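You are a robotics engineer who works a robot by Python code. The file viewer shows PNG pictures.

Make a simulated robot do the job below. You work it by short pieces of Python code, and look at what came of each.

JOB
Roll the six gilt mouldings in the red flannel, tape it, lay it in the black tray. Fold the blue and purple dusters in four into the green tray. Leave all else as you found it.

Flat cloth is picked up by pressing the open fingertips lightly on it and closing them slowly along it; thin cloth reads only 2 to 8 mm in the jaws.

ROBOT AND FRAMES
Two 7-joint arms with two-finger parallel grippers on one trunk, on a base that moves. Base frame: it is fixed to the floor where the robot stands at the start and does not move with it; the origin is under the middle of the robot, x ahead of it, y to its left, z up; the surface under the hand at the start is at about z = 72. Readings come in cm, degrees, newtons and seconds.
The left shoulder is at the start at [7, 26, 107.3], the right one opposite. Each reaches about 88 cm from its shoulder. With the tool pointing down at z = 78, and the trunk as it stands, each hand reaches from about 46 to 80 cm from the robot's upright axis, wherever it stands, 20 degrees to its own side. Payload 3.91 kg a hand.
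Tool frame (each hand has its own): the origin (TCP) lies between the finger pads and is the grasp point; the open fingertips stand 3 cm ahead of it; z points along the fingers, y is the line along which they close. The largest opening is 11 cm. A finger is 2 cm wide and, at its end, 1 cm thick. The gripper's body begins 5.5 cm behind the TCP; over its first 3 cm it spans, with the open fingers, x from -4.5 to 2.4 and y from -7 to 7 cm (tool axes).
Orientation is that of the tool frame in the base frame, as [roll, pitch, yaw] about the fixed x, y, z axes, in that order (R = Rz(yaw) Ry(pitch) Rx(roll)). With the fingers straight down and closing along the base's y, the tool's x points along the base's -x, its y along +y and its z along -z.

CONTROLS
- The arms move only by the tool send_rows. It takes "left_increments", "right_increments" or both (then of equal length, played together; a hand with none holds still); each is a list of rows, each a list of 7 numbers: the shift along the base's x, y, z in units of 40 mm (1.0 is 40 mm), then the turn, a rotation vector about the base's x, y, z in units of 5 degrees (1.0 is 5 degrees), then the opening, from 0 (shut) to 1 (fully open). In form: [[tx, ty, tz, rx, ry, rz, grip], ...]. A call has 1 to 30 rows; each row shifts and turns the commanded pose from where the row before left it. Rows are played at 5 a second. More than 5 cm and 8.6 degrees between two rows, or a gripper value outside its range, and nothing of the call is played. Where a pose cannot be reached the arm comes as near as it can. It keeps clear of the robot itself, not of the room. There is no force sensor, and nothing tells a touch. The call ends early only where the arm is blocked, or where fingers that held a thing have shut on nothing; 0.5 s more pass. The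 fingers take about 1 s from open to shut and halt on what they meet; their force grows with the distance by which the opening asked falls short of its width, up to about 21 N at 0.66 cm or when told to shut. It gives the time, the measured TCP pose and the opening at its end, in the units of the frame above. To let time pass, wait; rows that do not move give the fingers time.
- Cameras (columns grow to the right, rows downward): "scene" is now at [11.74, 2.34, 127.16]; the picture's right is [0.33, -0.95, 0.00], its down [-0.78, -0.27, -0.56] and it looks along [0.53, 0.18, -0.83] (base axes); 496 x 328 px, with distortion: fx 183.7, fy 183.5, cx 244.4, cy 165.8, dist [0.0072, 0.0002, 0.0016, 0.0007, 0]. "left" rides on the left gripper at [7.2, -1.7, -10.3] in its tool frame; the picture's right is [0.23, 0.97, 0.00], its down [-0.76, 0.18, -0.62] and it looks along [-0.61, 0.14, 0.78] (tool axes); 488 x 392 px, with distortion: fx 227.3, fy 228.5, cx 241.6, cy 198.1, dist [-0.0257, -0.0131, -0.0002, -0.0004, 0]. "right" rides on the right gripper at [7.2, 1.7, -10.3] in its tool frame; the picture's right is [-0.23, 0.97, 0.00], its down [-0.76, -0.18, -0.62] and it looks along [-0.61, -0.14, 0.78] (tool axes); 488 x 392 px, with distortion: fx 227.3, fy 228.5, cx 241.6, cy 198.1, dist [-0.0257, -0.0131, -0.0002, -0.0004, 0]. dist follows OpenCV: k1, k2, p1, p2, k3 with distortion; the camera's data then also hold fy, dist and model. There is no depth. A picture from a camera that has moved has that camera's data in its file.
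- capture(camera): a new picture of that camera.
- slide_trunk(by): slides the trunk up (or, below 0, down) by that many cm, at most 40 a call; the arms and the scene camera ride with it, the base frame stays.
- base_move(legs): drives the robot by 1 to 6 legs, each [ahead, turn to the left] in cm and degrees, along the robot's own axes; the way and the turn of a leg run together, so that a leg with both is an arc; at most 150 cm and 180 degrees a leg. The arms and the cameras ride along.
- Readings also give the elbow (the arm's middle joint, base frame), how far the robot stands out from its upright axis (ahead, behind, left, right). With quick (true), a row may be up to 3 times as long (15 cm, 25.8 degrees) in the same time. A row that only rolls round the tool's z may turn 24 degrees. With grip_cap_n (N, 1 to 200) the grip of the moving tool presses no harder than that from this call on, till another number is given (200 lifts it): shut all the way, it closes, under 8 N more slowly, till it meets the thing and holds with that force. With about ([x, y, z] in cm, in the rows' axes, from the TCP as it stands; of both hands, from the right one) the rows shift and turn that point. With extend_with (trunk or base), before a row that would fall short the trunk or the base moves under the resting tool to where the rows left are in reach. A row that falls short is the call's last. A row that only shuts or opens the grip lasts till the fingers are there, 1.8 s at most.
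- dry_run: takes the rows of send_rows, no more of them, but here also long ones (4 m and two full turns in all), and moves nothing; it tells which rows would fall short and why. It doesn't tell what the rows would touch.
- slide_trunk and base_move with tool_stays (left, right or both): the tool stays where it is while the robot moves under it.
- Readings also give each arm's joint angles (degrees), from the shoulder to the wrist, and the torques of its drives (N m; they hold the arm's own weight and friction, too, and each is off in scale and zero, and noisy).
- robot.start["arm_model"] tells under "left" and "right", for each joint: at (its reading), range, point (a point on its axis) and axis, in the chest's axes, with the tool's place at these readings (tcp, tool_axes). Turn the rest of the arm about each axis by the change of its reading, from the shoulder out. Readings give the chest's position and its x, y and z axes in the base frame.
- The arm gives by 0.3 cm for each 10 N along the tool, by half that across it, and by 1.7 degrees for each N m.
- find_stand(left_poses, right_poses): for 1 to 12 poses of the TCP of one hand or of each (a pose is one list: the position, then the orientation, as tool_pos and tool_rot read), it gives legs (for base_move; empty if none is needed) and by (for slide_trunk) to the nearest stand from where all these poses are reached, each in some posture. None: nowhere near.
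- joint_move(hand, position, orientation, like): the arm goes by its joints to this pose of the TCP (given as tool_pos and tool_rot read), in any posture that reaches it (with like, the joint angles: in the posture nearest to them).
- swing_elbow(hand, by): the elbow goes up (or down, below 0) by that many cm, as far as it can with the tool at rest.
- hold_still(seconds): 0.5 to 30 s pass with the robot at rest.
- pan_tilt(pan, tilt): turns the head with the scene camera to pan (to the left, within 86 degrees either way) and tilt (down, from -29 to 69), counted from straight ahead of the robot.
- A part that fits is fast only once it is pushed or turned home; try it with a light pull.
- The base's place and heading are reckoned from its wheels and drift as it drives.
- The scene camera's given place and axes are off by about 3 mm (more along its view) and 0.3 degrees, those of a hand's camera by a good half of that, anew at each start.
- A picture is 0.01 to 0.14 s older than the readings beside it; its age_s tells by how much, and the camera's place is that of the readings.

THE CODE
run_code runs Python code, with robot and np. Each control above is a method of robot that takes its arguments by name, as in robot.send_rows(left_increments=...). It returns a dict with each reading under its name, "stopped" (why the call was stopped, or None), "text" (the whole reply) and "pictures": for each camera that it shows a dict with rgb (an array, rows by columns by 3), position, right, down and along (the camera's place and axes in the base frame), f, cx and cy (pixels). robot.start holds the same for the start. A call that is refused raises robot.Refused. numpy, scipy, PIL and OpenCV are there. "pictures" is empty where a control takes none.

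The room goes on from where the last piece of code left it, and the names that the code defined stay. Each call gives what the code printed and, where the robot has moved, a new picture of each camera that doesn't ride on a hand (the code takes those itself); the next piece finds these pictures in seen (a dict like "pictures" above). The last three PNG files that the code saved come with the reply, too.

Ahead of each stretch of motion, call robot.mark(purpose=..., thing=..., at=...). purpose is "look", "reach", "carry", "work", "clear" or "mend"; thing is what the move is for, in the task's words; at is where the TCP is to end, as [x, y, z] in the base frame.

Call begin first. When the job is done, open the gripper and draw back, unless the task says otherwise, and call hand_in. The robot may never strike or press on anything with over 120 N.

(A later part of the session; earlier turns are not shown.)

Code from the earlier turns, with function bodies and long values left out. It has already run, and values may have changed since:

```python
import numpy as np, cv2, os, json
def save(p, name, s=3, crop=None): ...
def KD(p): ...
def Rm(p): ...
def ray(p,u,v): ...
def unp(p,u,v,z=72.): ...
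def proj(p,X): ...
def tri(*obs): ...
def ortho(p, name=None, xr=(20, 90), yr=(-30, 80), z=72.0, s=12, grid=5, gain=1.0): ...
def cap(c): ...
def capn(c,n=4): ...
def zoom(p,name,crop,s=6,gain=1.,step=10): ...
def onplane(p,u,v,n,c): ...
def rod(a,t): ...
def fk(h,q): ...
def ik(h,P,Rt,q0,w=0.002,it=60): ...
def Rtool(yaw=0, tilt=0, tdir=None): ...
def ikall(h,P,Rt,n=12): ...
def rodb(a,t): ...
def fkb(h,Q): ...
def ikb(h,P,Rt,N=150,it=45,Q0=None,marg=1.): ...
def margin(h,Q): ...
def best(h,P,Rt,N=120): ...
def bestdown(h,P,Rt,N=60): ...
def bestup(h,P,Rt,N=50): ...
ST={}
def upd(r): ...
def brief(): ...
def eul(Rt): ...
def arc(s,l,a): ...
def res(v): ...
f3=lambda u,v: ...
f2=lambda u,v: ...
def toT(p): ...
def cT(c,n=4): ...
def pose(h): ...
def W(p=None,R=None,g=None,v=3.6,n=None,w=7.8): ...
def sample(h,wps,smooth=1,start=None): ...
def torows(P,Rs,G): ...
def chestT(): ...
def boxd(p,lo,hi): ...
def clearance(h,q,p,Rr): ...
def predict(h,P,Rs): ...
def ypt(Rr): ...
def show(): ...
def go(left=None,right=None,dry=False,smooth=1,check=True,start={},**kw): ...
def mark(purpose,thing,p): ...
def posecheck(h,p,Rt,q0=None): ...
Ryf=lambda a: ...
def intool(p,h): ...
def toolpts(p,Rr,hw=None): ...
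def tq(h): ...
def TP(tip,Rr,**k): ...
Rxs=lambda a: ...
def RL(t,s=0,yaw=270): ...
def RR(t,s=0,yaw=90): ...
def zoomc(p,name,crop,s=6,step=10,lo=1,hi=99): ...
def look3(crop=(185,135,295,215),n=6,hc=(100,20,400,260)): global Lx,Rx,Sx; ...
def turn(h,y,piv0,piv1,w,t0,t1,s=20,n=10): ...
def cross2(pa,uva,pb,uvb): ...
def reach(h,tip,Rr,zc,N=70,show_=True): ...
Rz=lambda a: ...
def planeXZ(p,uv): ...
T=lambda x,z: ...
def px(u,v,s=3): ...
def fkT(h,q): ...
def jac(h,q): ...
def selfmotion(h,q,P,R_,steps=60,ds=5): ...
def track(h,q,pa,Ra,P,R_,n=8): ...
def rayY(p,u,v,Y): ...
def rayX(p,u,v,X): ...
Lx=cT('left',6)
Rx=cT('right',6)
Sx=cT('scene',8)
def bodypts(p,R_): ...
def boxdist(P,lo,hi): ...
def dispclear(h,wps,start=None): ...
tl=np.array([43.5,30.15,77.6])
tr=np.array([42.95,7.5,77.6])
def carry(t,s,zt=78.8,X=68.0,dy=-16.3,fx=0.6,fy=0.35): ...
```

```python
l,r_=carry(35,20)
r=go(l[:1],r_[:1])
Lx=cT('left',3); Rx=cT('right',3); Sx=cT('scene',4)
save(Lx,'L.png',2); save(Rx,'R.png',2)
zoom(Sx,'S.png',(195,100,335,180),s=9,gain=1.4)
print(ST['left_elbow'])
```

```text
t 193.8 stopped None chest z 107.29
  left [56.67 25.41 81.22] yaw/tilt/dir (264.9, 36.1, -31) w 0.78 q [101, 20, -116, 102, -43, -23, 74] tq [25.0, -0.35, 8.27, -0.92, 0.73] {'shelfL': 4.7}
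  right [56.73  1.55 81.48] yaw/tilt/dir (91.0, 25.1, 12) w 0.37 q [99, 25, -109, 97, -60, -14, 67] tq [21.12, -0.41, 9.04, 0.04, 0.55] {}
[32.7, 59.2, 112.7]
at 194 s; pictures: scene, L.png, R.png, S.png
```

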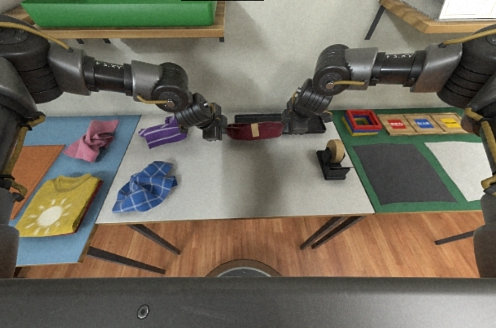

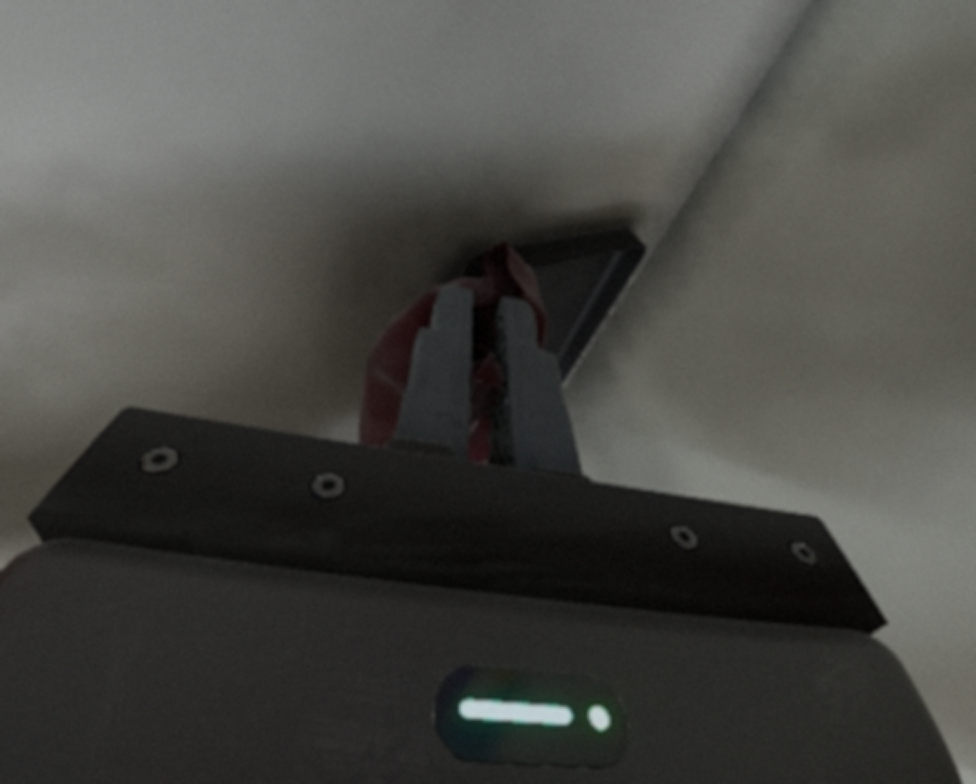

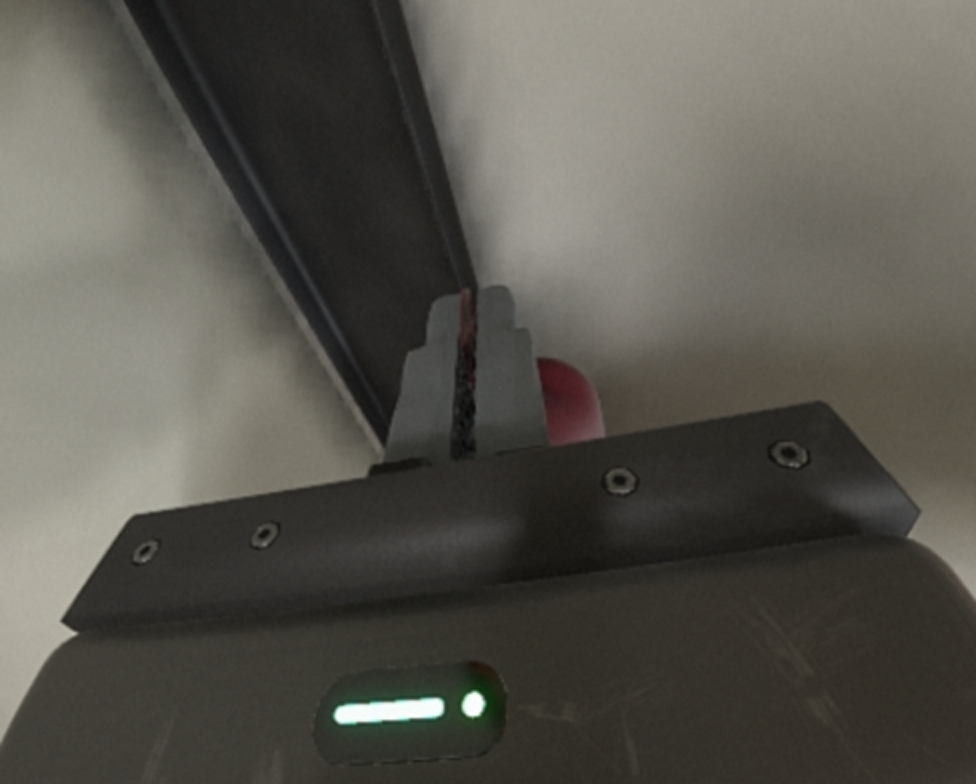

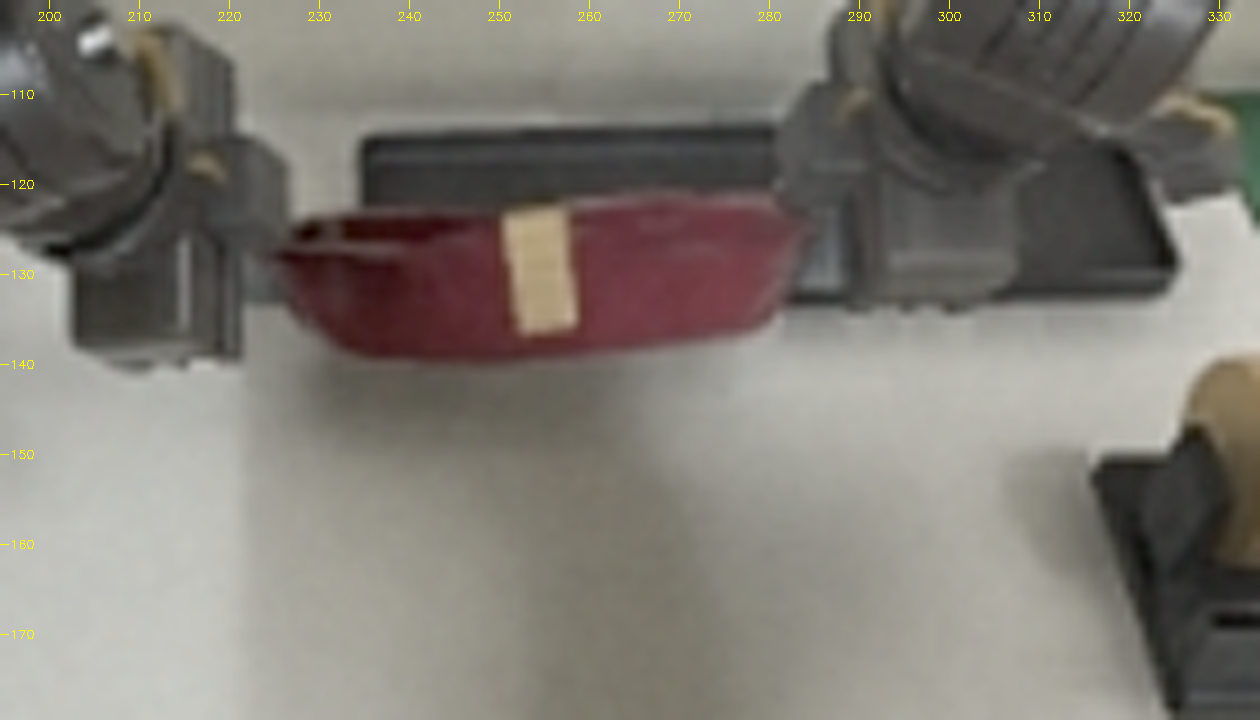

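```python
for Y in (25,24,23,22): print(Y,rayY(Lx,253,122,Y).round(1),rayY(Lx,225,140,Y).round(1),rayY(Lx,200,158,Y).round(1),rayY(Lx,184,180,Y).round(1))
print('tray far-left top corner',tri((Lx,322,124),(Sx,234.7,114.3)))
print(tri((Lx,184,180),(Sx,231,137.5)))
for z in (73.8,): print([unp(Sx,u,v,z).round(1) for u,v in ((234.7,114.3),(320,114.5),(325.5,129.5),(300,130.3))])
l,r_=carry(35,20,X=68.6)
go(l[1:],r_[1:],dry=True)
```

```text
25 [60.6 25.  76. ] [57.7 25.  77.2] [55.5 25.  78.2] [54.1 25.  79.5]
24 [61.5 24.  75. ] [58.3 24.  76.3] [56.  24.  77.4] [54.4 24.  78.8]
23 [62.3 23.  74. ] [58.9 23.  75.4] [56.4 23.  76.6] [54.6 23.  78.1]
22 [63.2 22.  73. ] [59.5 22.  74.5] [56.8 22.  75.8] [54.9 22.  77.4]
tray far-left top corner (array([71.89, 21.35, 74.41]), [0.16, 0.16])
(array([54.75, 22.71, 77.94]), [0.09, 0.09])
[array([72.9, 21.4, 73.8]), array([ 71.4, -16.2,  73.8]), array([ 62. , -15.9,  73.8]), array([61.9, -5.3, 73.8])]
rows {'left': 7, 'right': 7}
 pred left err 0.0 margin 25 {'shelfL': 2.5, 'tray': 4.7, 'wall': 7.7} q [95, 2, -115, 67, -37, -10, 63]
 pred right err 0.0 margin 23 {'shelfR': 4.4, 'wall': 7.7} q [97, 30, -112, 75, -48, -7, 42]
every row is in reach
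at 194 s; pictures: scene
```

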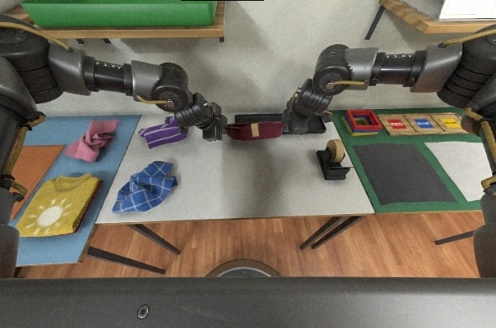

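```python
Rx=cT('right',6); Sx=cT('scene',8)
ortho(Rx,'OR.png',xr=(56,80),yr=(-14,20),z=74.0,s=30,grid=2,gain=2.2)
ortho(Sx,'OS.png',xr=(56,80),yr=(-20,26),z=74.0,s=26,grid=2,gain=2.2)
```

```text
at 194 s; pictures: OR.png, OS.png
```

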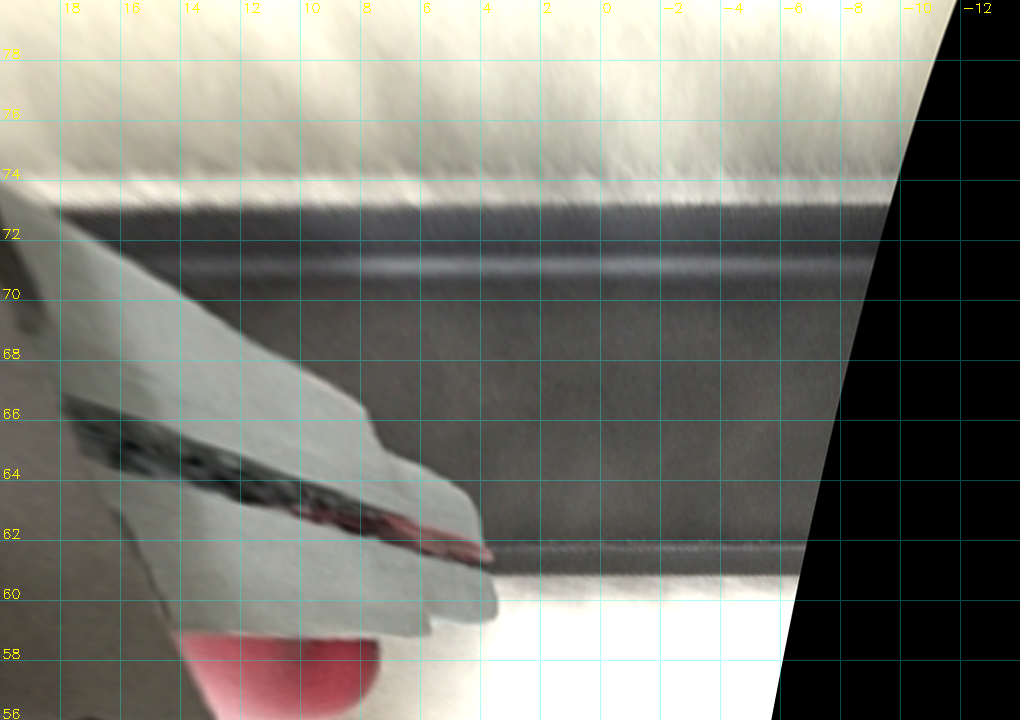

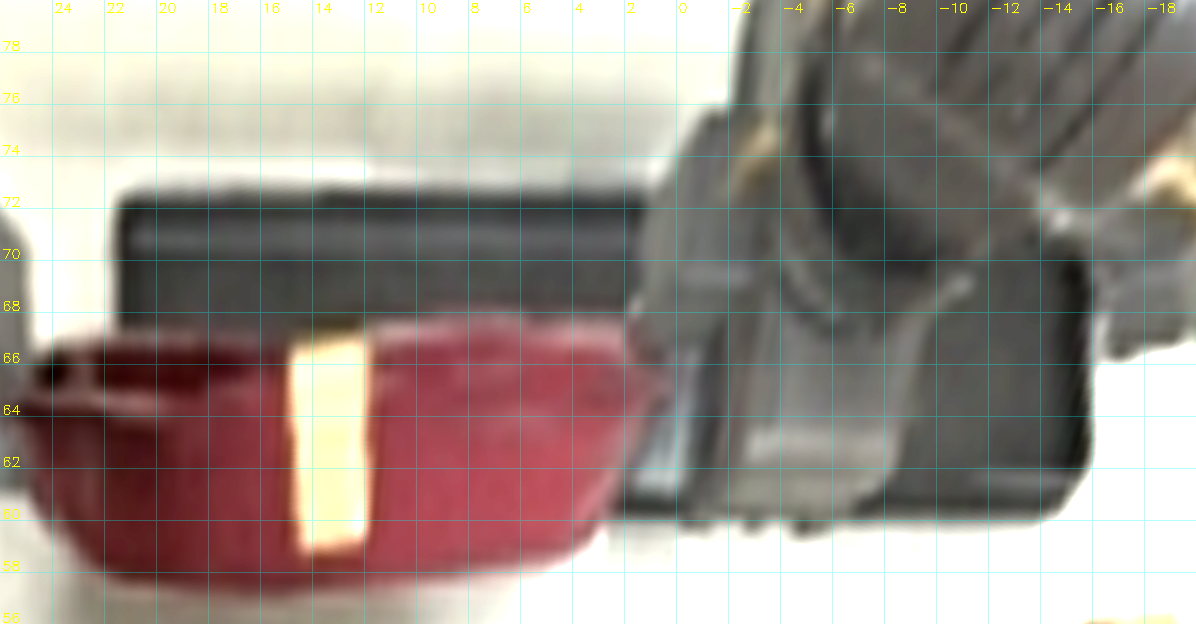

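```python
yl,yr=tl[1]-16.3,tr[1]-16.3
RLp=RL(35,20); RRp=RR(31,5)
l=[TP([61.5,21.5,79.7],RL(34,20),g=0,v=2),TP([67.7,yl,79.0],RLp,g=0,v=2,n=5),TP([67.7,yl,76.0],RLp,g=0,v=1)]
r_=[TP([61.5,-1.15,79.7],RR(27,5),g=0,v=2),TP([67.7,yr,79.0],RRp,g=0,v=2,n=5),TP([67.7,yr,76.0],RRp,g=0,v=1)]
print(dispclear('right',r_))
go(l,r_,dry=True)
r=go(l,r_)
Lx=cT('left',3); Rx=cT('right',3); Sx=cT('scene',4)
zoom(Lx,'L.png',(110,40,380,260),s=4,gain=2.5); zoom(Rx,'R.png',(110,40,380,260),s=4,gain=2.0)
zoom(Sx,'S.png',(215,90,345,150),s=10,gain=1.6)
print(ST['left_elbow'])
```

```text
2.2
rows {'left': 11, 'right': 11}
 pred left err 0.0 margin 25 {'shelfL': 2.4, 'tray': 4.6, 'table': 6.7} q [93, 2, -116, 68, -35, -12, 63]
 pred right err 0.0 margin 23 {'shelfR': 4.8} q [94, 31, -113, 76, -45, -9, 42]
every row is in reach
t 196.8 stopped None chest z 107.29
  left [66.11 14.84 78.34] yaw/tilt/dir (263.6, 39.5, -33) w 0.78 q [92, 2, -115, 67, -36, -12, 62] tq [27.62, 0.39, 6.67, -1.82, 0.9] {'shelfL': 4.6}
  right [66.13 -9.04 78.53] yaw/tilt/dir (91.5, 31.3, 10) w 0.37 q [94, 31, -113, 76, -45, -9, 42] tq [22.02, -0.92, 9.13, -0.37, 1.05] {}
[35.5, 47.6, 107.6]
at 197 s; pictures: scene, L.png, R.png, S.png
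```

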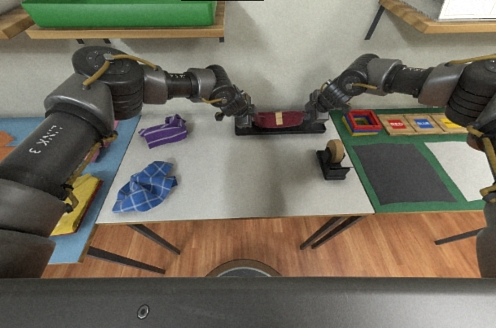

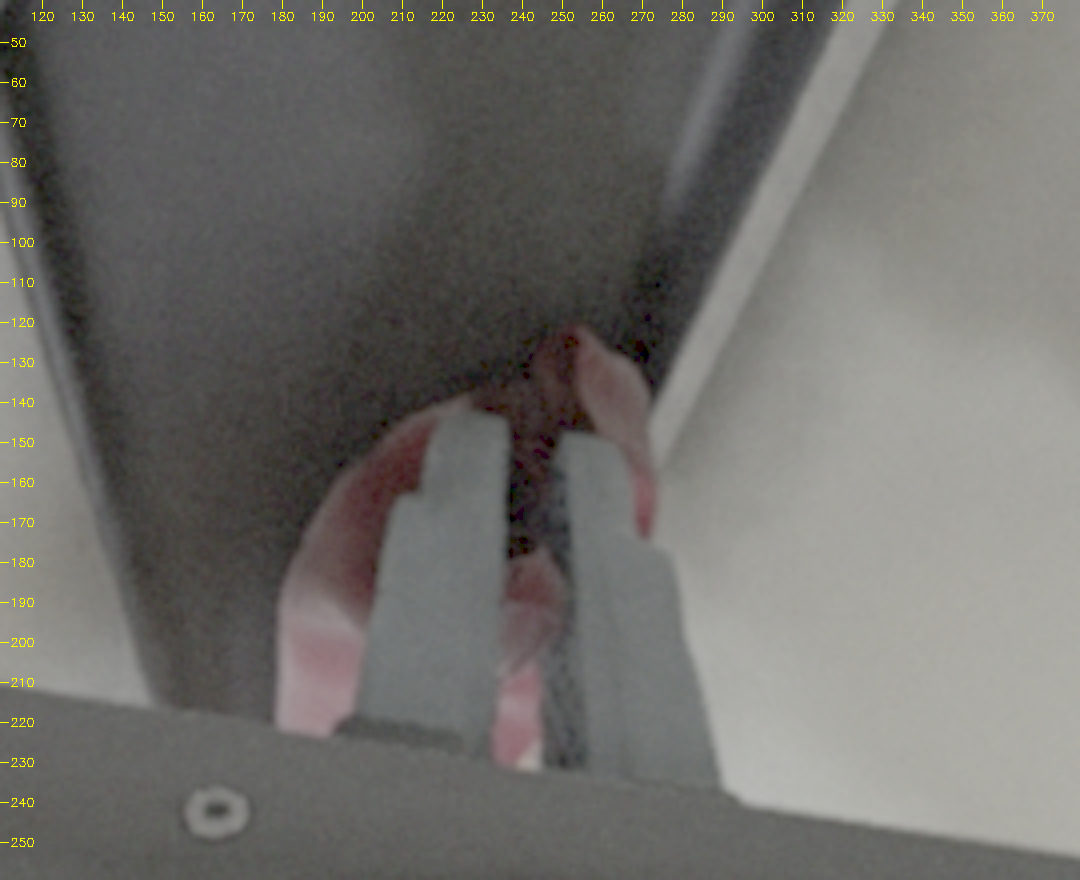

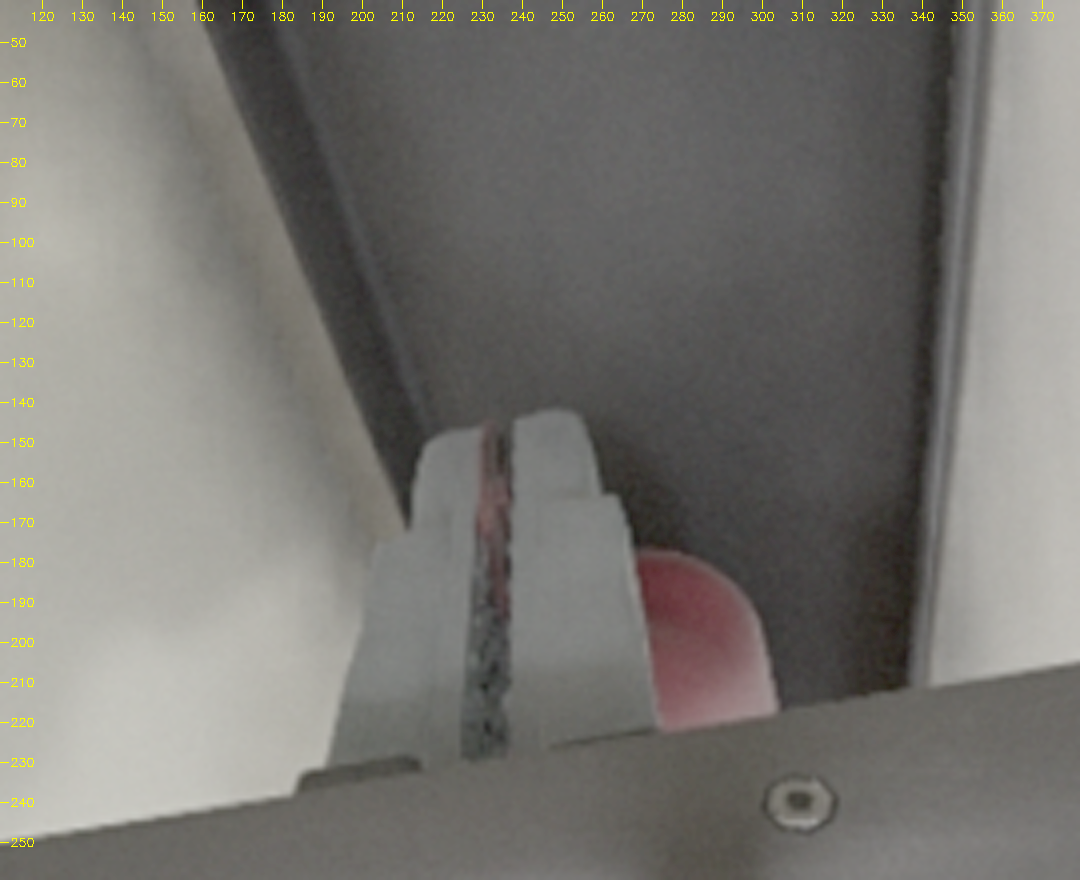

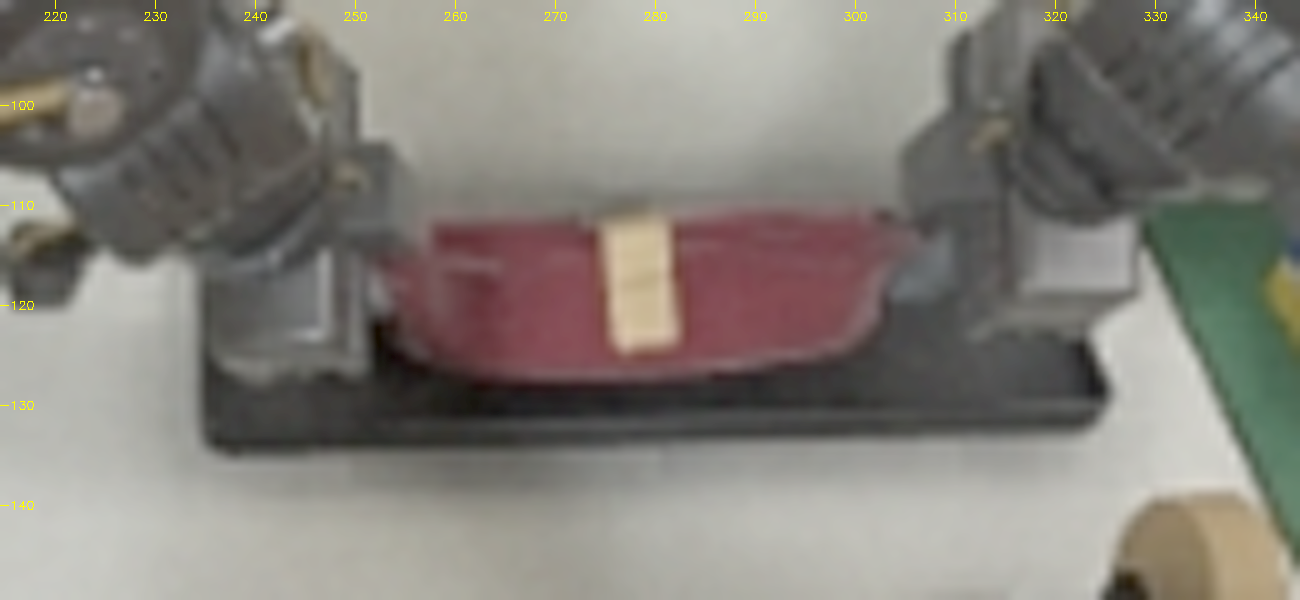

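```python
l=[TP([67.5,yl,74.2],RLp,g=0,v=0.7)]
r_=[TP([67.5,yr,74.0],RRp,g=0,v=0.7)]
r=go(l,r_)
mark('clear','red flannel roll',[60,19,83])
l=[TP([67.5,yl+0.2,74.4],RLp,g=2.6,n=3),TP([67.0,yl+2.6,75.6],RLp,g=2.8,v=1.2),TP([63,yl+4.5,80],RL(35,20),g=3,v=2.5)]
r_=[TP([67.5,yr-0.2,74.3],RRp,g=2.4,n=3),TP([67.0,yr-2.4,75.6],RRp,g=2.8,v=1.2),TP([64.5,yr-2.0,81.0],RR(28,6),g=3,v=2.5)]
print(dispclear('right',r_))
go(l,r_,dry=True)
r=go(l,r_)
Lx=cT('left',4); Rx=cT('right',4); Sx=cT('scene',6)
zoom(Lx,'L.png',(130,30,380,260),s=4,gain=2.5); zoom(Rx,'R.png',(110,30,380,260),s=4,gain=2.0)
zoom(Sx,'S.png',(215,90,345,150),s=10,gain=1.6)
```

```text
t 197.7 stopped None chest z 107.29
  left [65.9  14.95 76.48] yaw/tilt/dir (263.6, 39.5, -33) w 0.78 q [90, 2, -116, 67, -34, -13, 62] tq [26.73, 0.29, 6.55, -1.19, 0.93] {'table': 4.8}
  right [65.93 -9.05 76.54] yaw/tilt/dir (91.7, 31.6, 9) w 0.37 q [92, 31, -113, 76, -43, -11, 41] tq [21.69, -0.19, 8.65, -0.07, 1.14] {}
2.1
rows {'left': 9, 'right': 9}
 pred left err 0.0 margin 25 {'shelfL': 2.6, 'tray': 4.8, 'table': 4.8} q [98, 12, -113, 88, -40, -20, 69]
 pred right err 0.0 margin 31 {'shelfR': 2.8, 'table': 6.1} q [101, 36, -111, 84, -52, -6, 45]
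every row is in reach
t 200.5 stopped None chest z 107.2
  left [61.34 19.38 82.3 ] yaw/tilt/dir (263.6, 40.0, -32) w 2.89 q [99, 12, -114, 89, -40, -20, 69] tq [25.59, -0.09, 7.63, -1.72, 0.67] {'shelfL': 2.7, 'tray': 5.0}
  right [ 63.1  -11.13  83.64] yaw/tilt/dir (91.2, 28.3, 13) w 3.11 q [101, 36, -112, 84, -52, -5, 45] tq [20.06, -1.98, 8.67, -0.46, 0.91] {'shelfR': 2.9}
at 200 s; pictures: scene, L.png, R.png, S.png
```

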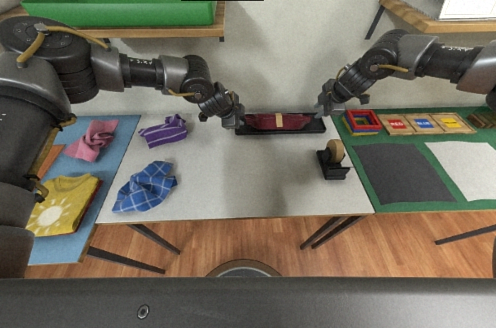

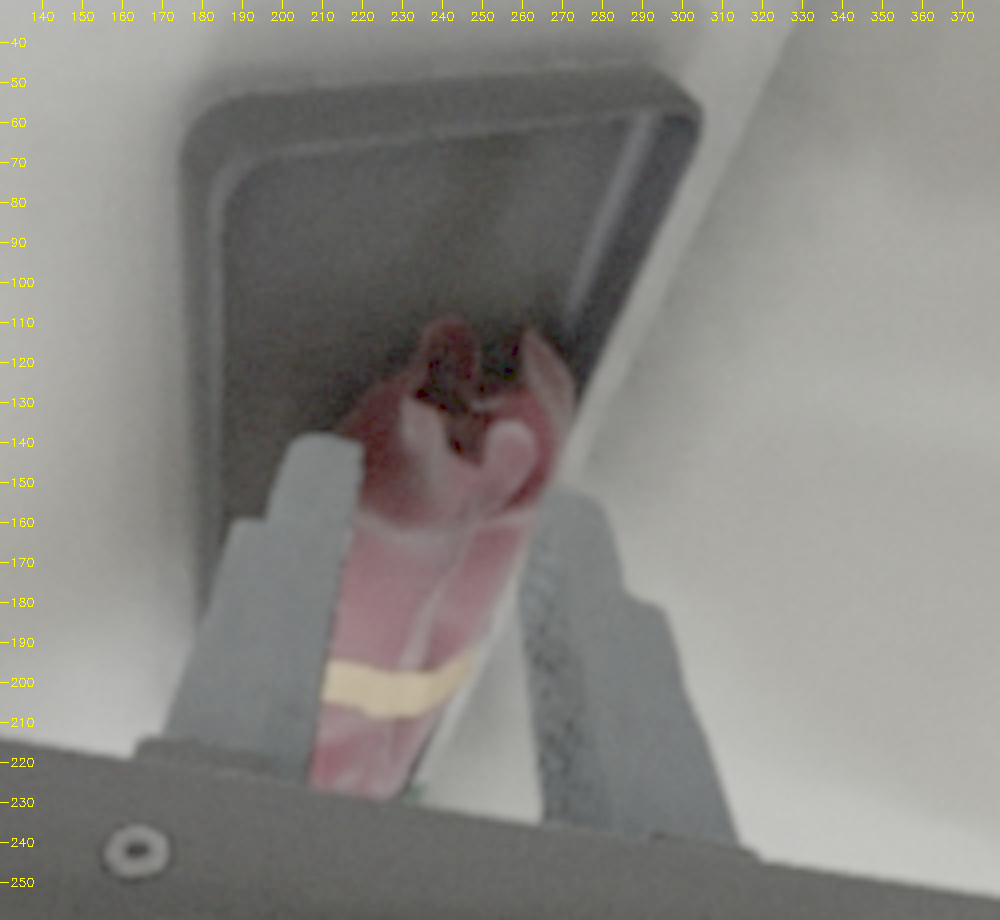

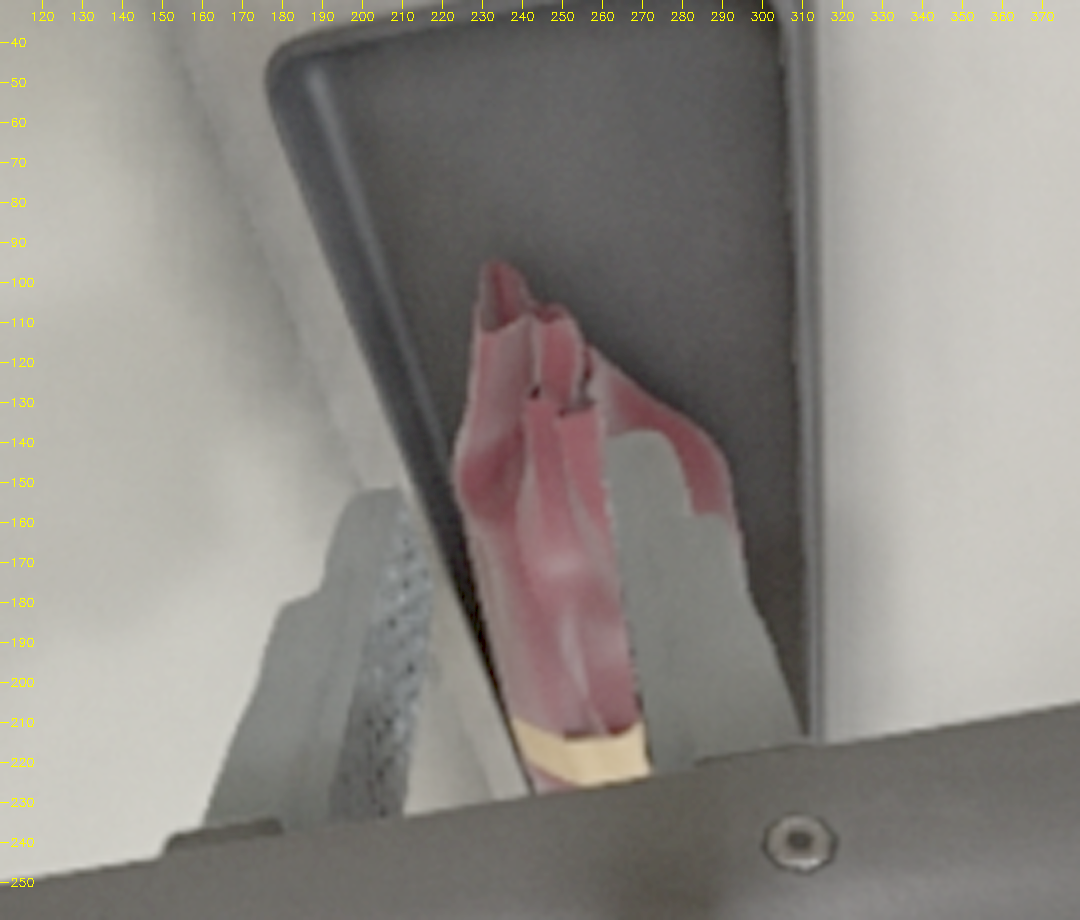

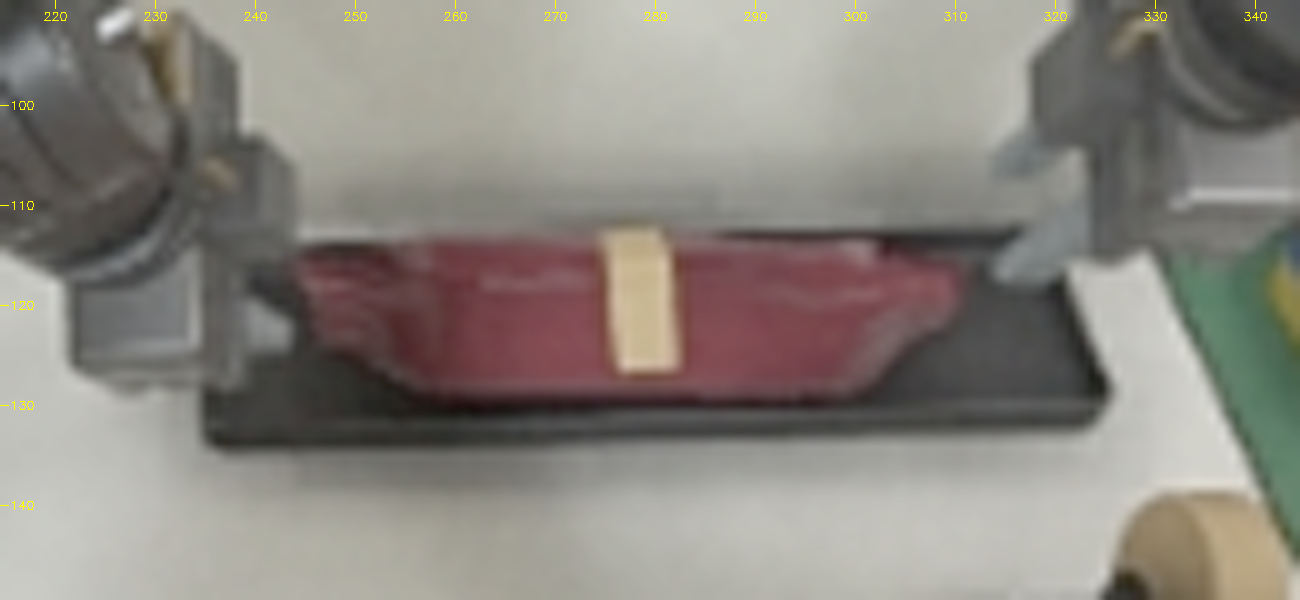

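```python
S_a=cT('scene',16)
zoom(S_a,'Z1.png',(100,150,190,222),s=14,gain=1.3,step=5)
zoom(S_a,'Z2.png',(128,105,200,158),s=18,gain=1.3,step=5)
ortho(S_a,'O.png',xr=(24,78),yr=(25,70),z=72.5,s=22,grid=5,gain=1.3)
```

```text
at 200 s; pictures: Z1.png, Z2.png, O.png
```

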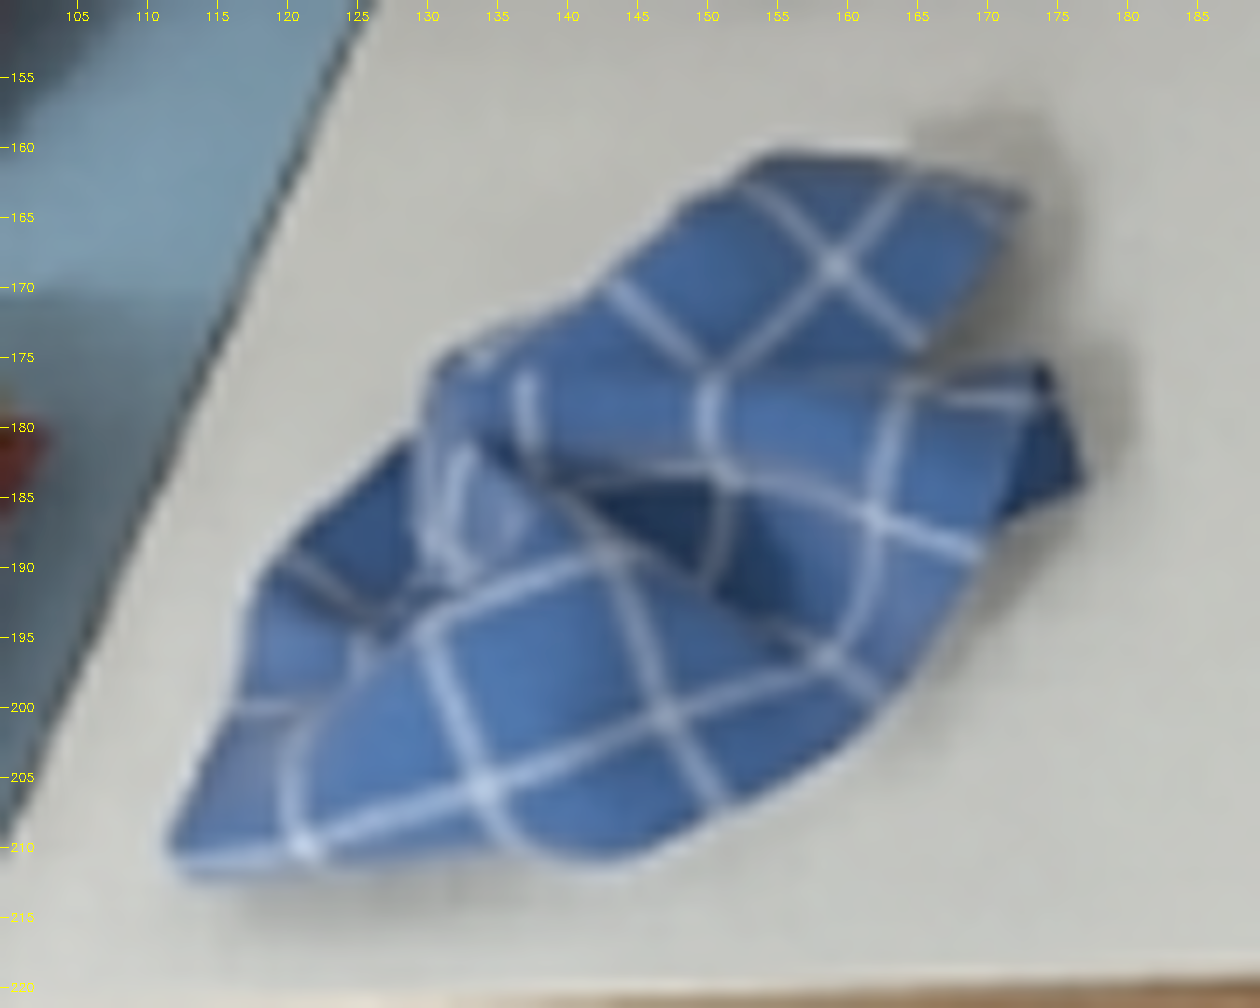

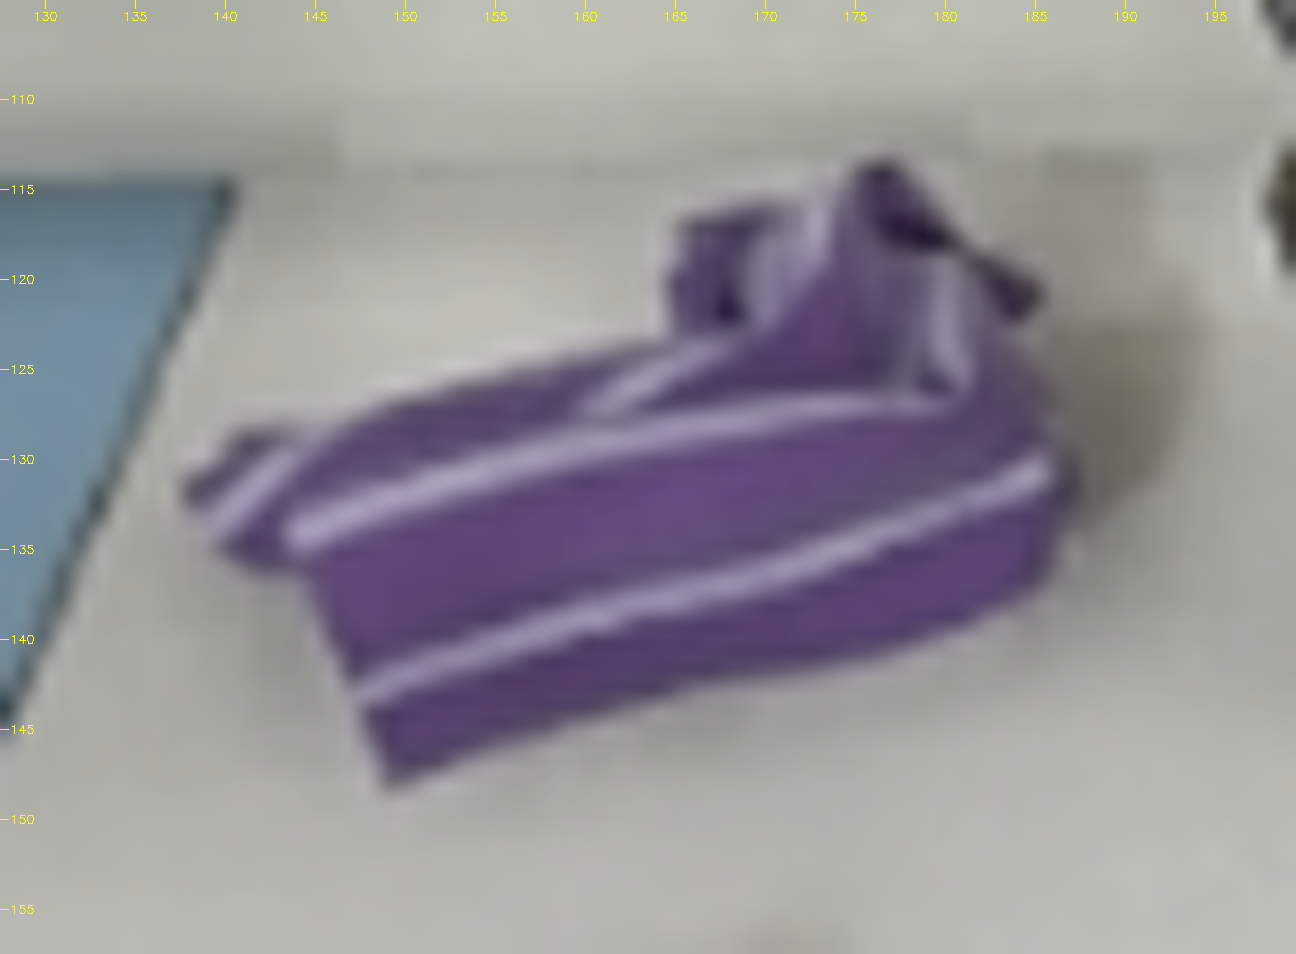

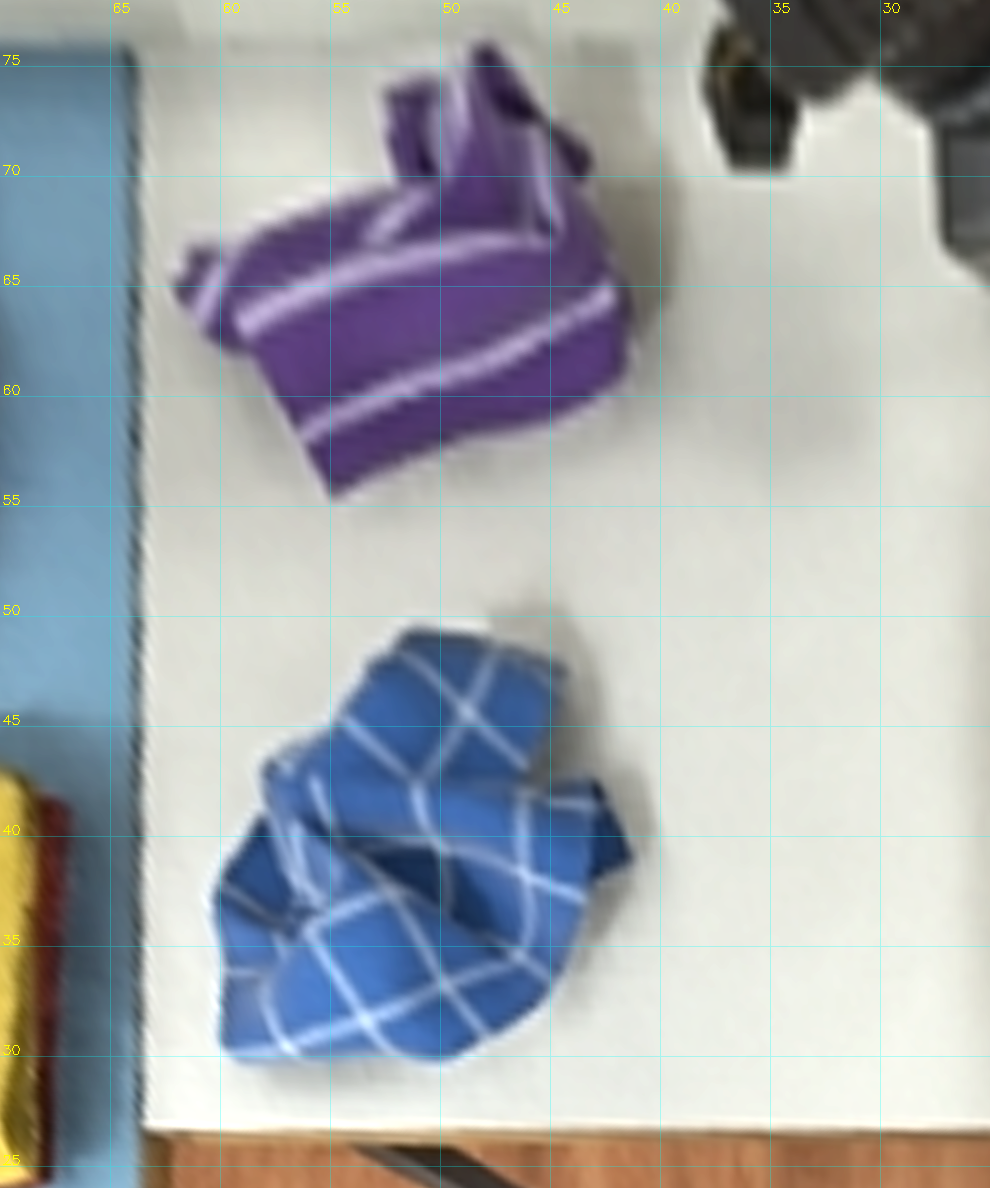

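```python
l=[W([48,27,85],RL(22,12),4),W([42,46,89],RL(4,-12),4)]
r_=[W([58,-3,87],RR(24,8),3),W([44,5,88],RR(8,15),3)]
print(dispclear('right',r_))
go(l,r_,dry=True)
```

```text
2.8
rows {'left': 11, 'right': 8}
 pred left err 0.0 margin 6 {'shelfL': 2.7, 'tray': 5.0} q [121, 31, -120, 123, -77, 11, 89]
 pred right err 0.0 margin 18 {'shelfR': 2.8} q [106, 31, -101, 117, -66, 5, 85]
every row is in reach
at 200 s; pictures: scene
```

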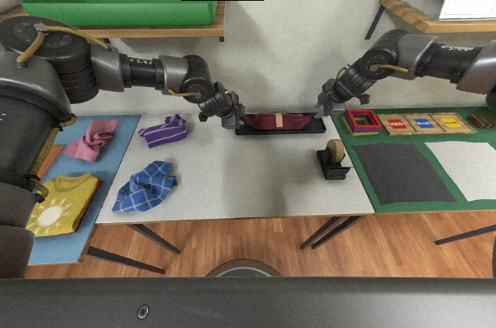

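```python
def up(h,tip,R_,zc,N=40):
    x=reach(h,tip,R_,zc,N=N)
    if not x: return None
    for nm,m,q in x:
        if nm=='up': return (m,q)
    return ('dn',x[0][1])
for zc in (112,118,125):
    print('zc',zc)
    for tip,t,s in (([30,33,72],0,0),([30,33,72],-10,0),([58,33,72],15,0),([58,33,72],30,0),([45,33,106],0,10),([45,33,106],45,10),([52,33,106],80,10),([35,33,106],10,10),([58,52,72],20,0)):
        print(' L',tip,t,s,up('left',tip,RL(t,s),zc),' R',up('right',[tip[0],3,tip[2]],RR(t,s),zc))
```

```text
zc 112
 L [30, 33, 72] 0 0 (8, [103, 6, -138, 131, -44, -17, 114])  R (14, [97, 14, -129, 130, -56, -17, 106])
 L [30, 33, 72] -10 0 (20, [95, 16, -125, 124, -56, -4, 104])  R (21, [93, 19, -120, 122, -62, -3, 97])
 L [58, 33, 72] 15 0 (22, [94, 13, -125, 83, -53, -6, 73])  R (11, [79, 17, -93, 75, -72, -21, 53])
 L [58, 33, 72] 30 0 (28, [88, 19, -117, 94, -55, -33, 75])  R (27, [90, 18, -120, 92, -50, -30, 69])
 L [45, 33, 106] 0 10 (2, [150, 15, -145, 108, -28, 45, 96])  R (13, [144, 19, -133, 104, -44, 45, 85])
 L [45, 33, 106] 45 10 (2, [158, 13, -141, 142, -34, -20, 110])  R (4, [155, 19, -139, 140, -35, -19, 101])
 L [52, 33, 106] 80 10 (1, [58, 37, -61, 142, 5, -93, -28])  R (3, [65, 40, -74, 140, 29, -86, -42])
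 L [35, 33, 106] 10 10 (9, [140, 32, -102, 134, -62, 28, 111])  R (11, [138, 34, -102, 132, -64, 28, 102])
 L [58, 52, 72] 20 0 (31, [88, 42, -113, 91, -52, -17, 48])  R (26, [88, 17, -113, 83, -58, -17, 64])
zc 118
 L [30, 33, 72] 0 0 (14, [89, 11, -132, 123, -53, -23, 107])  R (18, [87, 15, -128, 122, -57, -22, 99])
 L [30, 33, 72] -10 0 (22, [85, 16, -124, 116, -58, -9, 98])  R (12, [77, 22, -111, 114, -72, -11, 89])
 L [58, 33, 72] 15 0 (23, [86, 12, -123, 76, -50, -10, 68])  R (20, [74, 16, -97, 69, -64, -21, 48])
 L [58, 33, 72] 30 0 (26, [82, 17, -121, 87, -47, -34, 69])  R (25, [60, 23, -78, 82, -58, -49, 36])
 L [45, 33, 106] 0 10 (26, [130, 26, -118, 110, -58, 31, 89])  R (8, [140, 18, -138, 108, -36, 37, 88])
 L [45, 33, 106] 45 10 None  R (1, [145, 15, -142, 142, -35, -32, 103])
 L [52, 33, 106] 80 10 (3, [114, 27, -138, 140, 0, -92, 42])  R (5, [118, 24, -139, 138, -21, -86, 65])
 L [35, 33, 106] 10 10 (5, [154, 19, -138, 139, -29, 14, 111])  R (7, [152, 21, -138, 137, -31, 16, 103])
 L [58, 52, 72] 20 0 (28, [69, 43, -91, 83, -56, -25, 35])  R (29, [79, 16, -110, 76, -55, -22, 56])
zc 125
 L [30, 33, 72] 0 0 (3, [84, 6, -143, 113, -40, -25, 101])  R (13, [65, 22, -109, 110, -71, -31, 84])
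 L [30, 33, 72] -10 0 (25, [74, 17, -122, 105, -58, -14, 88])  R (17, [79, 15, -130, 105, -51, -11, 85])
 L [58, 33, 72] 15 0 (32, [72, 13, -110, 63, -52, -18, 52])  R (33, [72, 11, -111, 60, -51, -15, 47])
 L [58, 33, 72] 30 0 (41, [48, 21, -72, 76, -43, -54, 20])  R (43, [61, 20, -95, 74, -41, -42, 34])
 L [45, 33, 106] 0 10 (25, [123, 25, -122, 113, -53, 22, 90])  R (27, [121, 26, -119, 109, -57, 23, 83])
 L [45, 33, 106] 45 10 None  R (1, [133, 11, -145, 142, -35, -46, 104])
 L [52, 33, 106] 80 10 (8, [94, 30, -119, 135, -41, -98, 66])  R (10, [105, 20, -135, 133, -46, -94, 88])
 L [35, 33, 106] 10 10 (2, [139, 19, -134, 141, -36, 0, 111])  R (4, [130, 28, -121, 140, -50, 3, 105])
 L [58, 52, 72] 20 0 (41, [69, 38, -105, 74, -41, -20, 34])  R (35, [69, 14, -105, 65, -49, -25, 44])
at 200 s; pictures: none, as the robot has not moved
```

```python
mark('reach','blue duster (corner)',[45,45,78])
l=[W([48,27,85],RL(22,12),4),W([43,46,88],RL(2,-10),4)]
r_=[W([58,-3,87],RR(24,8),3),W([44,5,88],RR(5,12),3)]
r=go(l,r_)
r=robot.slide_trunk(by=16,tool_stays='both'); upd(r); show()
Lx=cT('left',4); Rx=cT('right',4); Sx=cT('scene',8)
save(Lx,'L.png',3); save(Rx,'R.png',2)
zoom(Sx,'S.png',(115,150,215,240),s=11,gain=1.3)
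```

```text
t 203.1 stopped None chest z 107.3
  left [42.97 45.88 88.06] yaw/tilt/dir (270.3, 10.2, 79) w 4.11 q [122, 30, -125, 120, -72, 13, 85] tq [19.06, -3.18, 6.33, -2.13, -0.56] {}
  right [44.08  4.98 87.96] yaw/tilt/dir (90.3, 13.2, 67) w 3.11 q [108, 28, -102, 114, -67, 8, 85] tq [17.35, -1.16, 8.76, -0.34, 0.51] {}
t 206.1 stopped None chest z 123.31
  left [42.99 45.94 87.98] yaw/tilt/dir (270.3, 10.3, 79) w 4.11 q [102, 27, -131, 112, -63, -6, 84] tq [22.43, -1.02, 5.43, -0.1, -0.51] {}
  right [43.99  5.04 87.94] yaw/tilt/dir (90.5, 13.1, 67) w 3.11 q [90, 26, -110, 107, -58, -8, 76] tq [19.06, 0.4, 8.79, 1.57, 0.38] {}
at 206 s; pictures: scene, L.png, R.png, S.png
```

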